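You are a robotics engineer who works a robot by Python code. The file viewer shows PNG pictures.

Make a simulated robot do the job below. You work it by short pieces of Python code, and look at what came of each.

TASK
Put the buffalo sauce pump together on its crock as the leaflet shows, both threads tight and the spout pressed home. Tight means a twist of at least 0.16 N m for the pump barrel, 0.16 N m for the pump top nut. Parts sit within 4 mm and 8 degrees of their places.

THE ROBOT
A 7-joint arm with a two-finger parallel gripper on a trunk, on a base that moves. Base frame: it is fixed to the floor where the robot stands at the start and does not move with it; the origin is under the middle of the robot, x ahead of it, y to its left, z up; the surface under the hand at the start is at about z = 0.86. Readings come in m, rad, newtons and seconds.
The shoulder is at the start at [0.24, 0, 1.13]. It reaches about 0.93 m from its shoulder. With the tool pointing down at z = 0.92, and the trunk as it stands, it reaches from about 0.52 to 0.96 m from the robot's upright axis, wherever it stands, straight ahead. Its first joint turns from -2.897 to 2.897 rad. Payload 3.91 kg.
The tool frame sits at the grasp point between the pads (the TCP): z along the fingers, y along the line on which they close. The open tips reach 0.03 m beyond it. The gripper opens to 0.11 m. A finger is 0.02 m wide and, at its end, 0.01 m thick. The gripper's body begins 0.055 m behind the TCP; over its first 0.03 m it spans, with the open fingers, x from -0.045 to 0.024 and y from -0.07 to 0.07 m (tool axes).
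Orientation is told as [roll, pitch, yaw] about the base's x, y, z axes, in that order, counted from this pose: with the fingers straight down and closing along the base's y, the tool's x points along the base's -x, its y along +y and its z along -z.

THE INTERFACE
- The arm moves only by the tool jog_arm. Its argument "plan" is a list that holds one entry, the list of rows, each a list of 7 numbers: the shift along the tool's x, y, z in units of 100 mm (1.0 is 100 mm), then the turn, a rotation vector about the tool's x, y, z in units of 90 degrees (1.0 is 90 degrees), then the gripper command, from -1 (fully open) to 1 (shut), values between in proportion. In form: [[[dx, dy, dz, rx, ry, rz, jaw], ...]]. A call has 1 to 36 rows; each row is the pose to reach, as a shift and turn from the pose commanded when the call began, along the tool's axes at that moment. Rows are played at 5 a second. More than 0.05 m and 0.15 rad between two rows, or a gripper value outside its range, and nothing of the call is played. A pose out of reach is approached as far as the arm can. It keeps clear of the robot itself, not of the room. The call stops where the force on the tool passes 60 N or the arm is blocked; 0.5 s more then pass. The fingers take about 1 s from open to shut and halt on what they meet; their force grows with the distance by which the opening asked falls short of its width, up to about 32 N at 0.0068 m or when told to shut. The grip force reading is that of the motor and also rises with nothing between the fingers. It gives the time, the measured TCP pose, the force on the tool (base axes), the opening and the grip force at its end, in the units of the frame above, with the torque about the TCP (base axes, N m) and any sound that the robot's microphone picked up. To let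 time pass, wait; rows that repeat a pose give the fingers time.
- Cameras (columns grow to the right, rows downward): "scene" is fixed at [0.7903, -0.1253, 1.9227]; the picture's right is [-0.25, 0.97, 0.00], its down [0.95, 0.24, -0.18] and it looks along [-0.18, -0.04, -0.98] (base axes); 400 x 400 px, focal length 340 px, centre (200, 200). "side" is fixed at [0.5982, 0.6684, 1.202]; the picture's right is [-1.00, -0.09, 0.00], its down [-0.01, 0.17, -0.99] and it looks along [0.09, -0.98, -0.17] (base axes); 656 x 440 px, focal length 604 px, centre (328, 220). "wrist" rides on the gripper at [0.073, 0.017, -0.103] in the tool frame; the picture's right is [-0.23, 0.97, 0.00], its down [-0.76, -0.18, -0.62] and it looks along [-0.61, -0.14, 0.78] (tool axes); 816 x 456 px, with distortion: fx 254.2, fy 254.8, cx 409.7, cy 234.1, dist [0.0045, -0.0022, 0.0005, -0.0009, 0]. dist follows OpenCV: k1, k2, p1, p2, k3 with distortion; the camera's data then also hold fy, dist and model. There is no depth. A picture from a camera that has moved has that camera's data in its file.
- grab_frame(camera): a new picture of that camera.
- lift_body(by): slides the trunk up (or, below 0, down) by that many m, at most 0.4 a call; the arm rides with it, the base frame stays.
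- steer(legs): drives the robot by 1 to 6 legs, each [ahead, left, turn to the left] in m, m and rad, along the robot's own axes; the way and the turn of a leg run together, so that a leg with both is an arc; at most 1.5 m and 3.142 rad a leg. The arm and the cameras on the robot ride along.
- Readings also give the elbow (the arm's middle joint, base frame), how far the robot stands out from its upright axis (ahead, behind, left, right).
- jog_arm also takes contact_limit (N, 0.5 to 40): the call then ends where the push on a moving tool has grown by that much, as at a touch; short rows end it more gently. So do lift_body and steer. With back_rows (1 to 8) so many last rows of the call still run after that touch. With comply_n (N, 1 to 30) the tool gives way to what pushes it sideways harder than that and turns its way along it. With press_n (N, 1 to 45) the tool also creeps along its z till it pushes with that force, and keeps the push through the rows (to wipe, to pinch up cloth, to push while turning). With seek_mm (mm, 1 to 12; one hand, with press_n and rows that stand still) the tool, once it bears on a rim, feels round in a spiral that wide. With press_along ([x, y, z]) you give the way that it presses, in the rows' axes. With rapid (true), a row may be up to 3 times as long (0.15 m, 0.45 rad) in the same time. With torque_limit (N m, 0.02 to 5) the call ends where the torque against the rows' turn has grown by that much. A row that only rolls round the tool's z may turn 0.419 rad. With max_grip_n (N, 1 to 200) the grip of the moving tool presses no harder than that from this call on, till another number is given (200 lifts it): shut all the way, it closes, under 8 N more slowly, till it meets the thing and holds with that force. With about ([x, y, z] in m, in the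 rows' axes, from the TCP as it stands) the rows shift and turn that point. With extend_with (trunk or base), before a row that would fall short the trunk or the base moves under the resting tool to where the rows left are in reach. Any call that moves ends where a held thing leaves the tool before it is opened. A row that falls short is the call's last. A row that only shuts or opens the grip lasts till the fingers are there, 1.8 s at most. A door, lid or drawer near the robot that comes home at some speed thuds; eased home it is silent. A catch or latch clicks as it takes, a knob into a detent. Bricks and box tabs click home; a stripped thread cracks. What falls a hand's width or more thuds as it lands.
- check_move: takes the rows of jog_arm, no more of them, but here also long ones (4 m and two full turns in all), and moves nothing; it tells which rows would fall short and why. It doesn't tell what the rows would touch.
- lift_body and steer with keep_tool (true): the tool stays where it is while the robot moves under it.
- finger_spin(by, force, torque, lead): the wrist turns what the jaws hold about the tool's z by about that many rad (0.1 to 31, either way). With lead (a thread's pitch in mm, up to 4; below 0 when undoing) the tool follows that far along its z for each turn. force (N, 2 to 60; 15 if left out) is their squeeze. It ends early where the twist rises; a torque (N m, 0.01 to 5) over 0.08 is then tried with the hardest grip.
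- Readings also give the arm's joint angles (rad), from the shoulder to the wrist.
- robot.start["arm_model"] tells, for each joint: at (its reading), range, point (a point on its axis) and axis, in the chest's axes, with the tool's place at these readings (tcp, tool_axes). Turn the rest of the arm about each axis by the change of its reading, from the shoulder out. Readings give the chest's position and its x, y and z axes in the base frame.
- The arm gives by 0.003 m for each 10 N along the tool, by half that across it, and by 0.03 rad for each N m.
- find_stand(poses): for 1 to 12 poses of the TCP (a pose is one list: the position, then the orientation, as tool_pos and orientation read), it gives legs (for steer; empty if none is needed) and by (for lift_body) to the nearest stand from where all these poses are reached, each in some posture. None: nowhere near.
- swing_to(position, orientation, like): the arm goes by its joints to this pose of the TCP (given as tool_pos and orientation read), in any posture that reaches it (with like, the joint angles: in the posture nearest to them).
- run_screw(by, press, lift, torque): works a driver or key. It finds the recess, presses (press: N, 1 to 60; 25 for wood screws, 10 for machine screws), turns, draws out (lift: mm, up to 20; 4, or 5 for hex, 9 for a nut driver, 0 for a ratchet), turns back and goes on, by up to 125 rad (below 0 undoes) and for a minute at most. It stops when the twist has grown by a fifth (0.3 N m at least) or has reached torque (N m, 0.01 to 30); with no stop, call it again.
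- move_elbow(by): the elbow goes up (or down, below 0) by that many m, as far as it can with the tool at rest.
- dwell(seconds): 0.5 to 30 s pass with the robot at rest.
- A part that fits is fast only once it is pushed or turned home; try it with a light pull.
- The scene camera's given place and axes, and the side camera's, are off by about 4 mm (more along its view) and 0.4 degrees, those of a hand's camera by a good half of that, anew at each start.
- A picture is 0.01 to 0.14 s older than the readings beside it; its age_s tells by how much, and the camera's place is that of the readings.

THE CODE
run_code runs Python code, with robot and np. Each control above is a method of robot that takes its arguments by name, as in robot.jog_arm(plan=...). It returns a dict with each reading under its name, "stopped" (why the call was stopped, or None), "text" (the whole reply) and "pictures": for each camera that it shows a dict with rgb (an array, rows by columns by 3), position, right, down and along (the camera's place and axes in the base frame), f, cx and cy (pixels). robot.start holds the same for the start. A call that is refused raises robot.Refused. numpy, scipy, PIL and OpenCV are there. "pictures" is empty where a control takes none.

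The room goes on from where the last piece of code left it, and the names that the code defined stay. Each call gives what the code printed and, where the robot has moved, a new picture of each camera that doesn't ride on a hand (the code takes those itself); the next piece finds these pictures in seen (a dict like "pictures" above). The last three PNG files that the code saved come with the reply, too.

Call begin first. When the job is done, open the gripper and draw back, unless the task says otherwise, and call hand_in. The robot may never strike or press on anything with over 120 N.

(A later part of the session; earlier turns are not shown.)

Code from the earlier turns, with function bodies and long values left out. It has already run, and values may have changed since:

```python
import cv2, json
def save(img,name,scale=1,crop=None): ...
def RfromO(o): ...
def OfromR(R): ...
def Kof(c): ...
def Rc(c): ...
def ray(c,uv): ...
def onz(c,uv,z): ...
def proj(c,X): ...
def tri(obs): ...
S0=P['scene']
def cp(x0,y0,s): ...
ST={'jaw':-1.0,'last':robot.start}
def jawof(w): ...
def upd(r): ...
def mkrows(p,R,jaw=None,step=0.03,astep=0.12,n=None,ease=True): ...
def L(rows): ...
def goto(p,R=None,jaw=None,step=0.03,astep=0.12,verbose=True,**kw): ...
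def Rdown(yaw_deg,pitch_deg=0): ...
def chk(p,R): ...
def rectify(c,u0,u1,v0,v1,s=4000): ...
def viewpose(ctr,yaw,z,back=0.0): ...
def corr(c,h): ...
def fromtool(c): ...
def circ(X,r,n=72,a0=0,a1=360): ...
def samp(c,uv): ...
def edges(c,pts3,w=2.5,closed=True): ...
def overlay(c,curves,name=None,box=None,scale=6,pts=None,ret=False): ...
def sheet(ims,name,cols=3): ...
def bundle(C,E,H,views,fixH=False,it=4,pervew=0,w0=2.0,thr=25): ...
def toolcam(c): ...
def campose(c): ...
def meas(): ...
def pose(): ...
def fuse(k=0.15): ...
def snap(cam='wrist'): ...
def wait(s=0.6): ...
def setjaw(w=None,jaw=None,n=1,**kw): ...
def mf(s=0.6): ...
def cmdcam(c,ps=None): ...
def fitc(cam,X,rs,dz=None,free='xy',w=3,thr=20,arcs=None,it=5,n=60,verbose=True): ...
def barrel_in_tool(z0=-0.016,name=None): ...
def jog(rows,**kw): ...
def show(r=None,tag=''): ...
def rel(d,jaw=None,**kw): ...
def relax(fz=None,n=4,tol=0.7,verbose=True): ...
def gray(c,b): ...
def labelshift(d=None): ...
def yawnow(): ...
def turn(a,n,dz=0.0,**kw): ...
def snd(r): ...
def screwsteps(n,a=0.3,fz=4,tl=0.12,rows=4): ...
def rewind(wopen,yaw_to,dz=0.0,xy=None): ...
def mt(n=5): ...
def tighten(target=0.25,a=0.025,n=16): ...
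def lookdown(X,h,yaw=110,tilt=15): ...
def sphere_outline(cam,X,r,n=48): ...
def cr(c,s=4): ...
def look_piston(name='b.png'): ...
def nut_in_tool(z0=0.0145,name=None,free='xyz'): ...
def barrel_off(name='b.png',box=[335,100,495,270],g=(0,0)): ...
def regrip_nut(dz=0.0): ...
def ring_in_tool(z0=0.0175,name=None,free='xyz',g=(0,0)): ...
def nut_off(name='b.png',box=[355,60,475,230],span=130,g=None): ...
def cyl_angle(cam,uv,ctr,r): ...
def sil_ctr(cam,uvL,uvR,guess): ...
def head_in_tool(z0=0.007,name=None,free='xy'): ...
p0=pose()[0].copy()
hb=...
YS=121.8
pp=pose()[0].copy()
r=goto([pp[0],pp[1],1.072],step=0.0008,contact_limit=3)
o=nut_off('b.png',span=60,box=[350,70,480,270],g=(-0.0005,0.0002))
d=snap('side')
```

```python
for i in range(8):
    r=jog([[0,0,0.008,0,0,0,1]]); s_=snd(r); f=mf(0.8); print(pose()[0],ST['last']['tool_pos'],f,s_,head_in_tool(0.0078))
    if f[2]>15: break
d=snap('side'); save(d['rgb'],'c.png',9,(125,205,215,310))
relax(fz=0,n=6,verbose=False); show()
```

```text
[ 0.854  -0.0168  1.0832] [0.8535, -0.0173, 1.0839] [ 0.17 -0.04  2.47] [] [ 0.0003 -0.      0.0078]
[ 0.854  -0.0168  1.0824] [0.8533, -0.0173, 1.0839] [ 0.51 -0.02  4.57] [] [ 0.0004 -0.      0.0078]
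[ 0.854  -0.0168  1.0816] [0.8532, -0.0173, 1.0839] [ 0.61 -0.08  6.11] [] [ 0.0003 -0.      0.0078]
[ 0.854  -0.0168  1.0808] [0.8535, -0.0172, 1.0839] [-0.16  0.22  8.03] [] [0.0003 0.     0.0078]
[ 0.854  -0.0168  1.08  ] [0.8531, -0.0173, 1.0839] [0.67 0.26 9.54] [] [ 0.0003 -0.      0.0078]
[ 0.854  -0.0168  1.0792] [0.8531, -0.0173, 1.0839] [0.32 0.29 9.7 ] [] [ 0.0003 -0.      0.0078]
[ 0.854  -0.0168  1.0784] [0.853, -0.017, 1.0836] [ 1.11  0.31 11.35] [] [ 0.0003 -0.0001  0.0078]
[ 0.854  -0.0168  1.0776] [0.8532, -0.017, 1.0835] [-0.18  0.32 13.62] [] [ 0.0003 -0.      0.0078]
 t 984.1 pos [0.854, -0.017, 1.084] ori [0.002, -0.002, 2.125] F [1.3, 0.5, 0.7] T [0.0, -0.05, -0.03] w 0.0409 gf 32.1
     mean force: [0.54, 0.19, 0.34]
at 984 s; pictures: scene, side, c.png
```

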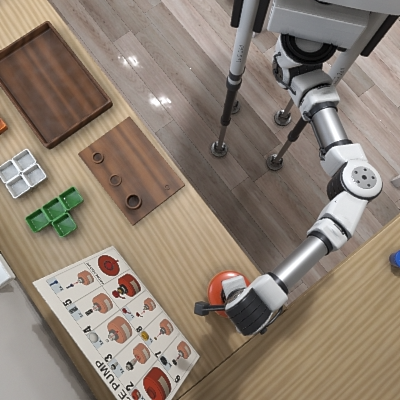

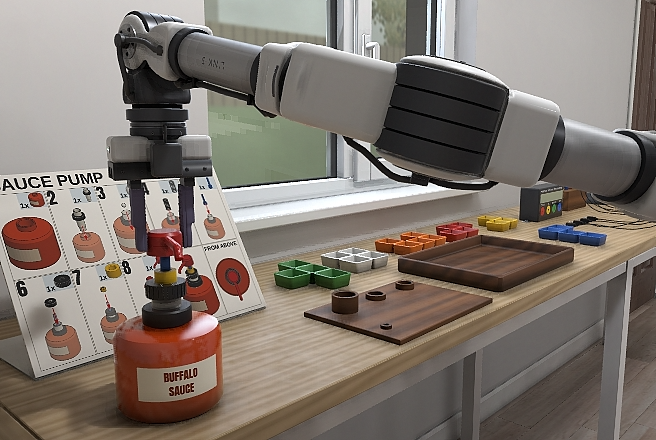

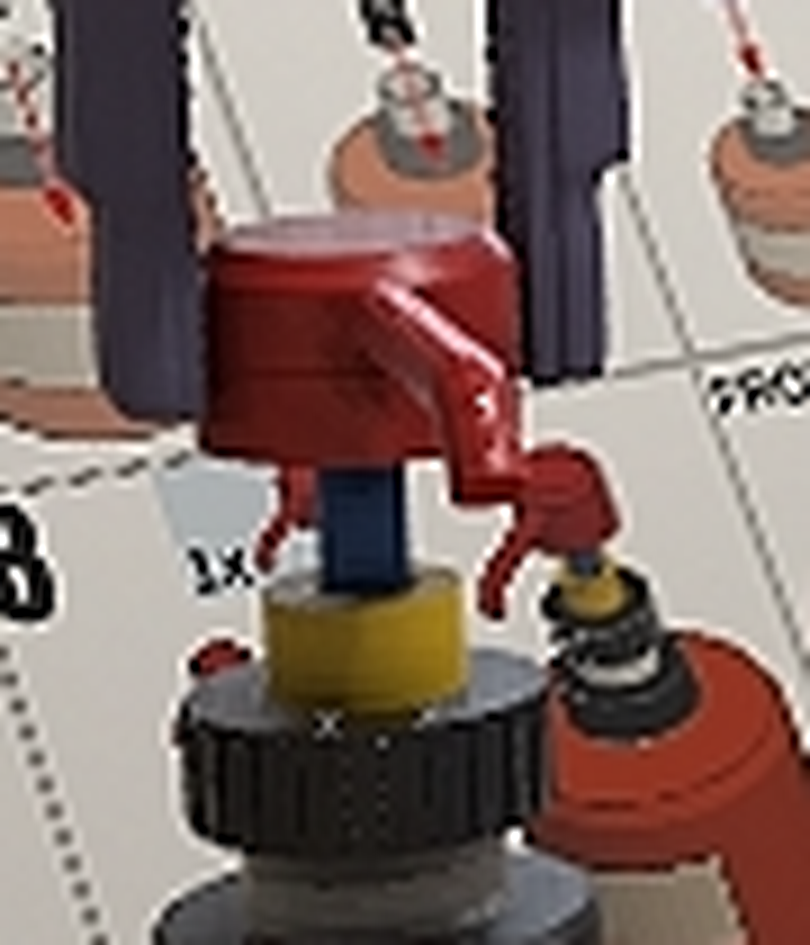

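```python
pp=pose()[0].copy()
for i in range(16):
    r=jog([[0,0,-0.01,0,0,0,1]]); s_=snd(r); f=mf(0.6); print(round(pose()[0][2],4),ST['last']['tool_pos'],f,s_)
    if f[2]<-2.0: break
d=snap('side'); save(d['rgb'],'c.png',9,(125,205,215,310))
```

```text
1.0861 [0.8542, -0.017, 1.0841] [ 0.1   0.13 -0.41] []
1.0871 [0.8534, -0.0176, 1.0862] [ 0.14  0.04 -0.61] []
1.0881 [0.8549, -0.0163, 1.0869] [-0.27 -0.1  -0.17] []
1.0891 [0.8553, -0.0171, 1.0882] [ 0.19  0.23 -0.36] []
1.0901 [0.855, -0.0182, 1.0888] [-0.06  0.15 -0.15] []
1.0911 [0.8538, -0.0163, 1.089] [ 0.46 -0.09 -0.34] []
1.0921 [0.8531, -0.0174, 1.0909] [ 0.16  0.06 -0.17] []
1.0931 [0.8544, -0.017, 1.0927] [ 0.19 -0.01 -0.12] []
1.0941 [0.8537, -0.0169, 1.0948] [-0.05 -0.15 -0.38] []
1.0951 [0.8553, -0.0179, 1.0928] [-0.13  0.44 -1.55] []
1.0961 [0.8555, -0.0179, 1.0928] [-0.98 -0.27 -5.14] []
at 996 s; pictures: scene, side, c.png
```

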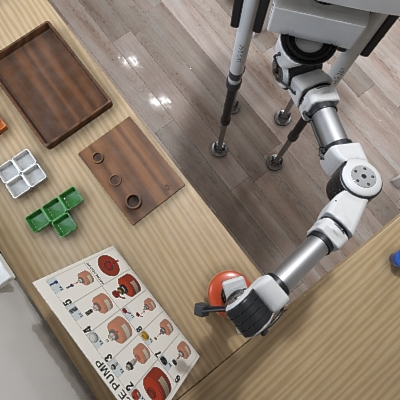

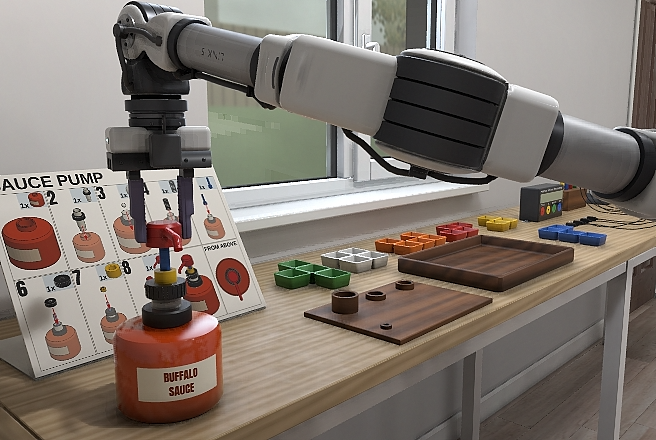

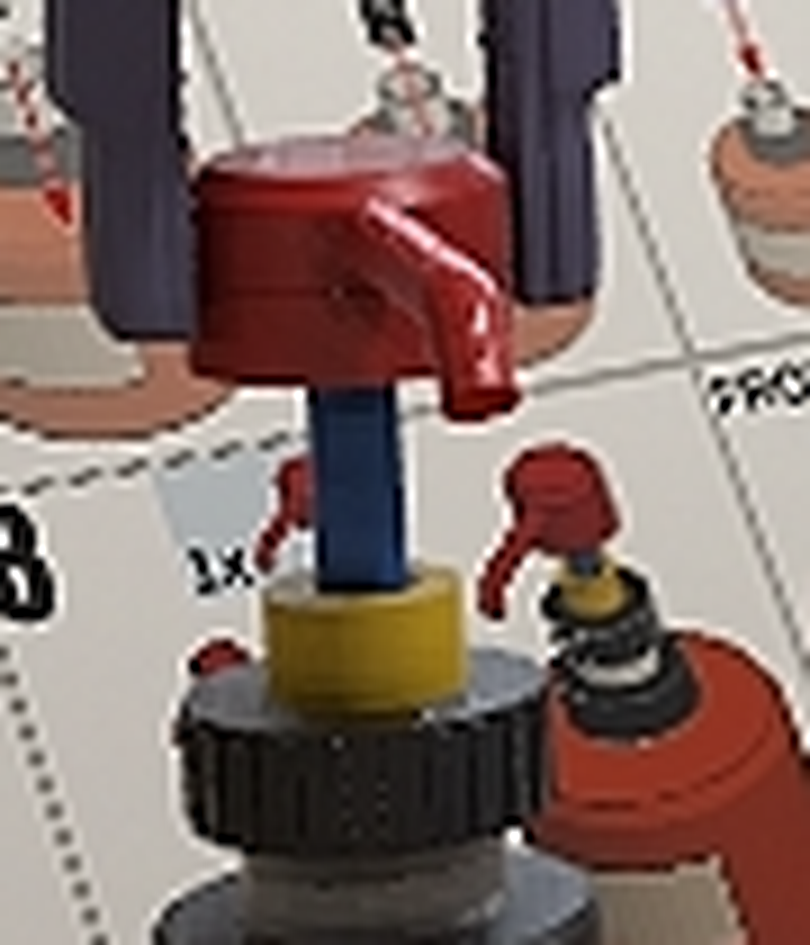

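```python
goto([pp[0],pp[1],1.0845],step=0.001); 
relax(fz=2,n=4); relax(fz=0.3,n=3,verbose=False); show()
setjaw(0.062,n=4); wait(1)
goto(pose()[0]+[0,0,0.06],step=0.005); wait()
c=snap(); cam=cmdcam(c); print(pose()[0],campose(c)[0],OfromR(campose(c)[1]))
Yh,r_,cu=fitc(cam,[0.854,-0.0168,1.0762],[0.0164],free='xy',w=3,thr=8)
nz=np.array([Yh+[t*np.cos(np.radians(121.7)),t*np.sin(np.radians(121.7)),-0.009-0.05*(t-0.02)] for t in np.arange(0.02,0.068,0.004)])
overlay(cam,cu+[nz],'a.png',box=[330,50,500,280],scale=5)
d=snap('side'); save(d['rgb'],'c.png',5,(90,205,250,430)); print(labelshift(d))
```

```text
goto t 998.8 pos [0.8548, -0.0177, 1.0847] ori [0.002, -0.002, 2.125] F [-0.3, 0.1, 1.0] T [0.0, -0.01, 0.05] w 0.0409 gf 32.0
   relax [ 0.8541 -0.0166  1.0845] [-0.01  0.1  -0.38] [-0.02, 0.01, 0.01]
   relax [ 0.8541 -0.0166  1.0838] [-0.13 -0.15 -0.43] [0.0, 0.0, 0.01]
   relax [ 0.8541 -0.0166  1.0832] [0.03 0.11 2.23] [-0.01, -0.04, -0.02]
 t 1004.8 pos [0.8546, -0.0178, 1.0847] ori [0.002, -0.002, 2.125] F [1.0, -0.3, -0.2] T [0.01, -0.06, 0.02] w 0.0409 gf 32.0
     mean force: [0.15, -0.14, 0.4]
jaw t 1006.2 pos [0.8547, -0.0177, 1.0847] ori [0.002, -0.002, 2.125] F [-0.1, 0.1, 1.0] T [-0.01, -0.01, 0.01] w 0.0621 gf 0.0
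     mean force: [-0.17, 0.04, 0.21]
goto t 1010.2 pos [0.8544, -0.0171, 1.1431] ori [0.002, -0.002, 2.125] F [0.4, 0.9, 0.5] T [0.01, 0.0, 0.02] w 0.0621 gf 0.0
[ 0.8542 -0.0166  1.1444] [ 0.8554 -0.0163  1.143 ] [ 0.0011 -0.001   2.1232]
fit [ 0.8539 -0.016   1.0762] [0.0164] med 0.36 n 50
[-0.42  0.09  0.78]
at 1011 s; pictures: scene, side, a.png, c.png
```

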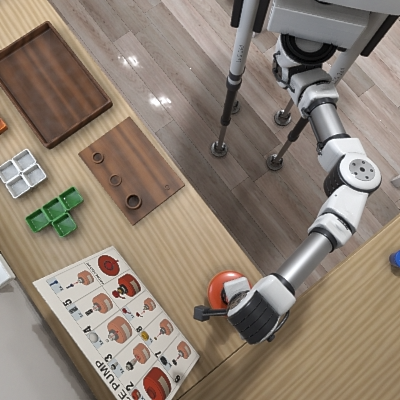

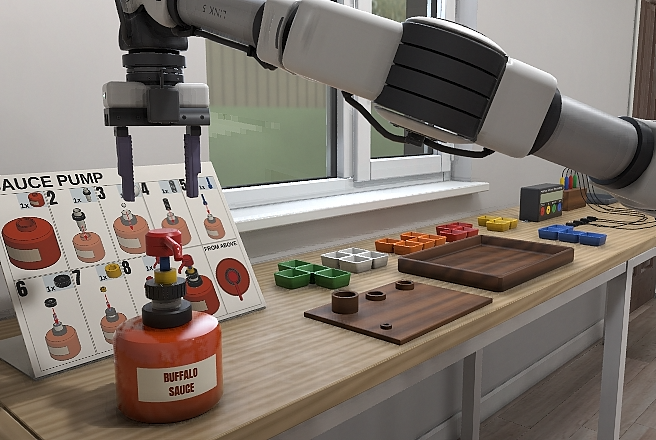

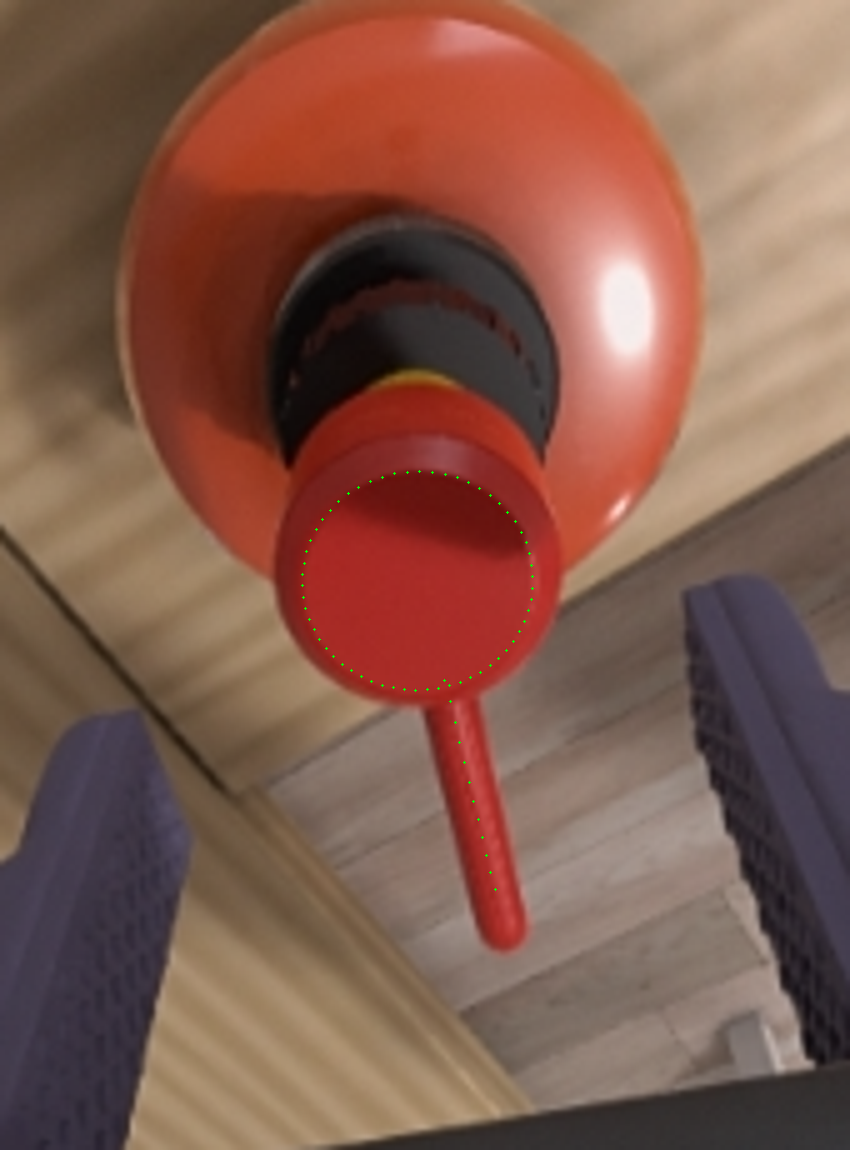

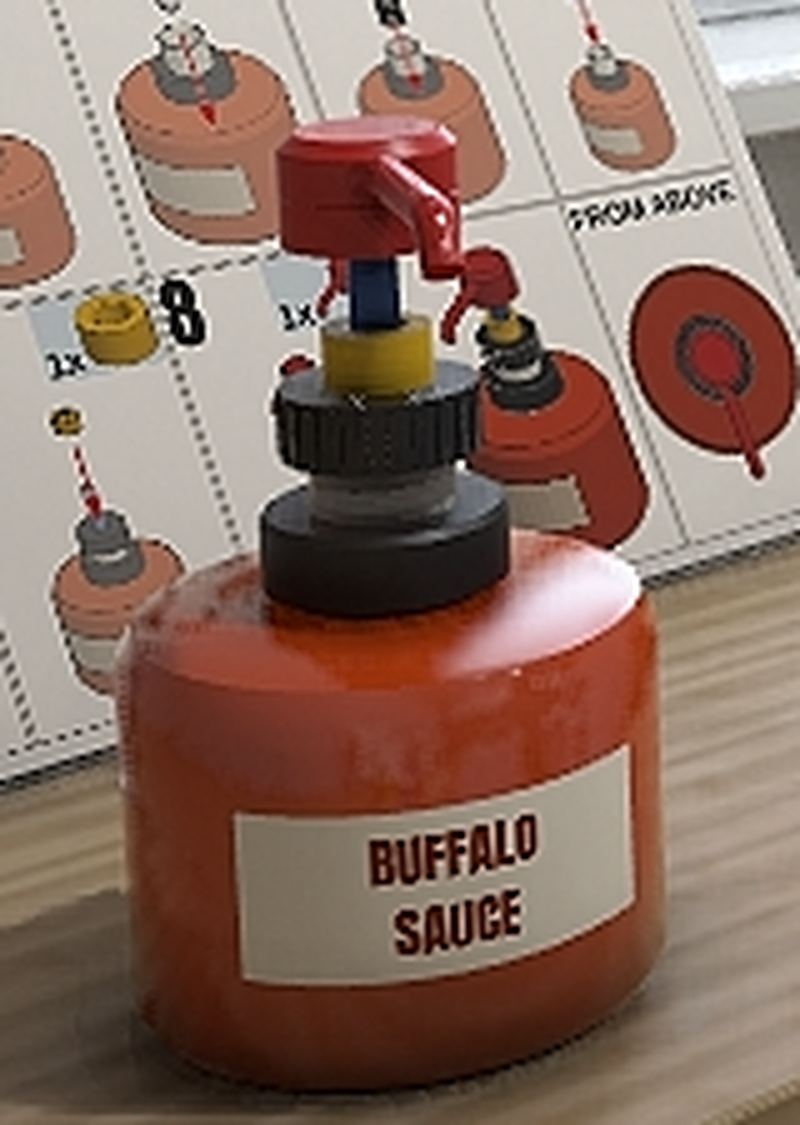

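```python
goto(pose()[0]+[0,0,0.04],jaw=-1,verbose=False)
goto([0.66,-0.22,1.19],Rdown(90),verbose=False)
goto([0.47,-0.39,1.18],Rdown(45)); show(wait(3))
s=snap('scene'); d=snap('side')
a=cv2.resize(s['rgb'][255:340,190:285],None,fx=8,fy=8,interpolation=cv2.INTER_CUBIC); b_=cv2.resize(d['rgb'][215:430,95:245],None,fx=4,fy=4,interpolation=cv2.INTER_CUBIC)
sheet([a,b_],'a.png',2); print(labelshift(d))
sheet([cv2.resize(S0['rgb'],None,fx=2,fy=2),cv2.resize(s['rgb'],None,fx=2,fy=2)],'b.png',2)
```

```text
goto t 1016.7 pos [0.4709, -0.3907, 1.181] ori [0.004, -0.002, 0.785] F [0.8, -0.1, -0.4] T [0.02, -0.01, -0.01] w 0.1102 gf 0.1
 t 1019.7 pos [0.4709, -0.3908, 1.181] ori [0.005, 0.0, 0.788] F [0.1, -0.5, 0.2] T [-0.02, -0.05, 0.01] w 0.1102 gf 0.1
     mean force: [-0.21, -0.15, 0.07]
[-0.43  0.09  0.78]
at 1020 s; pictures: scene, side, a.png, b.png
```

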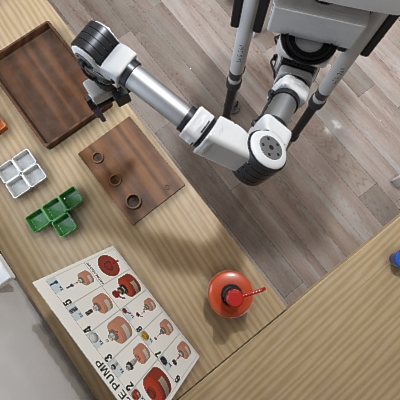

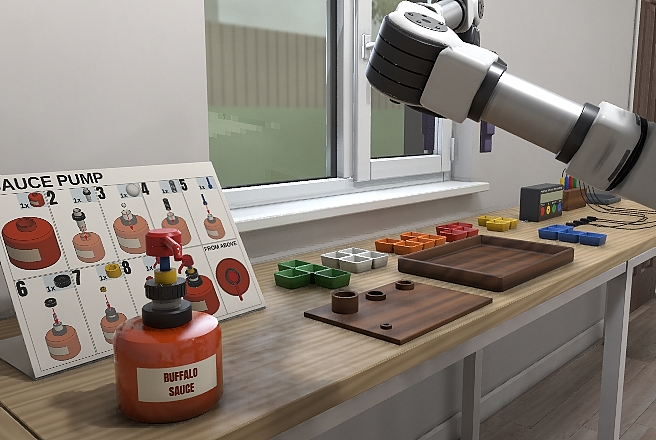

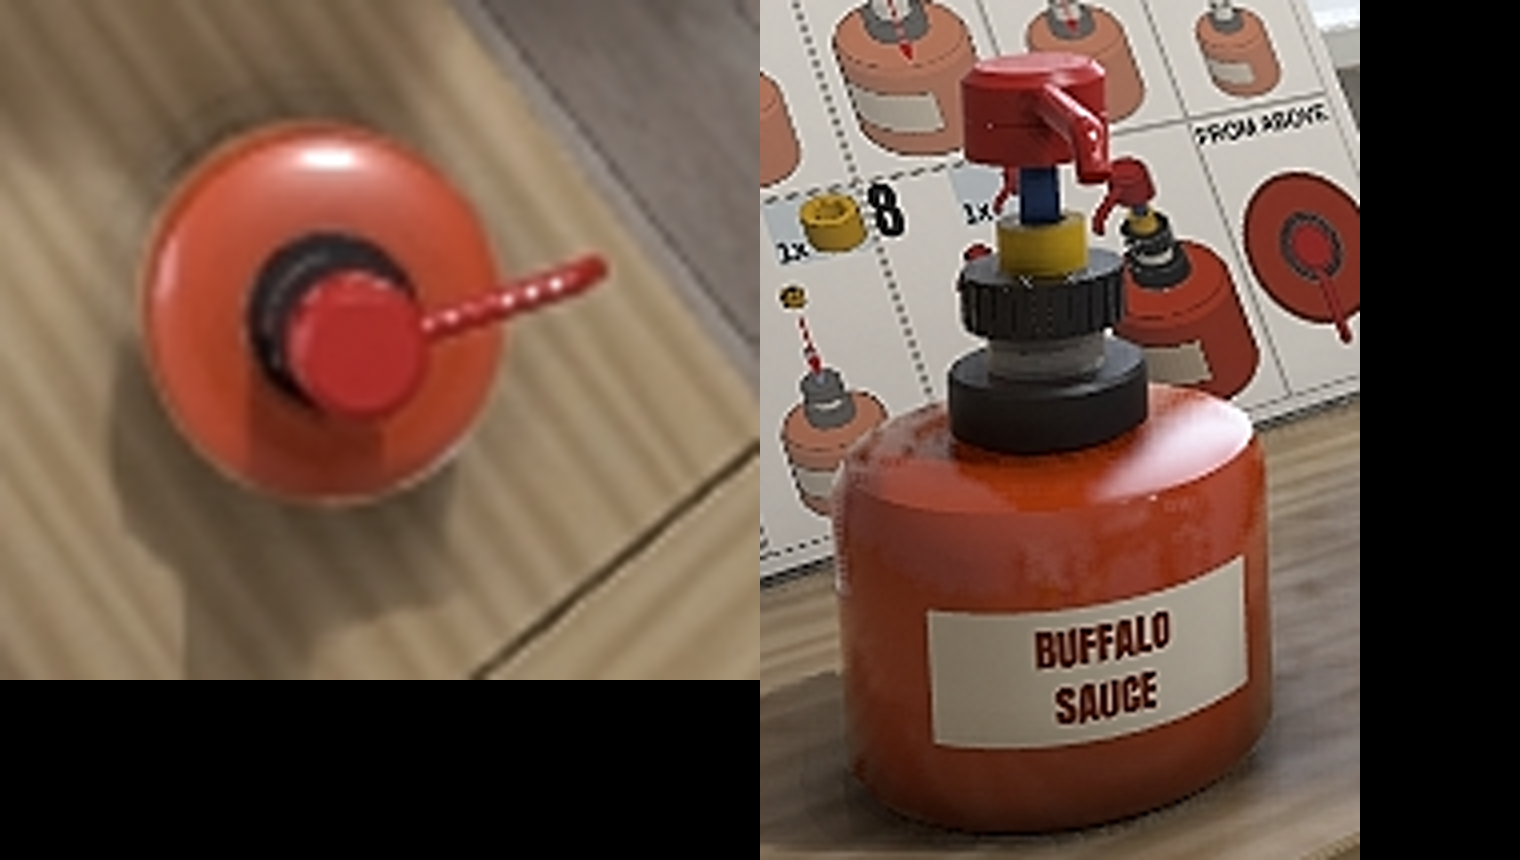

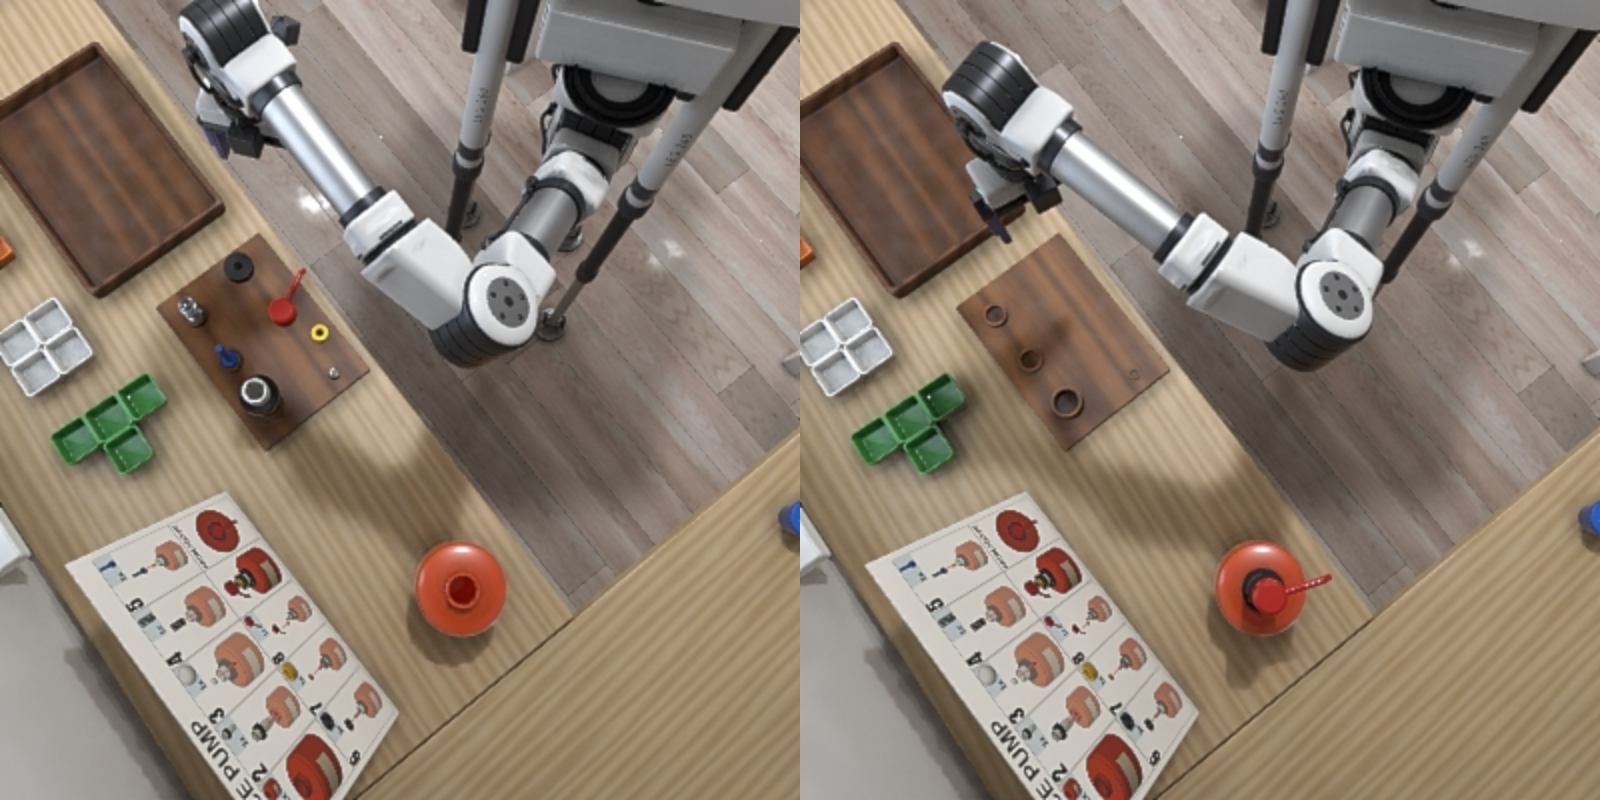

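Request:
hand_in()

```text
Handed in.
```

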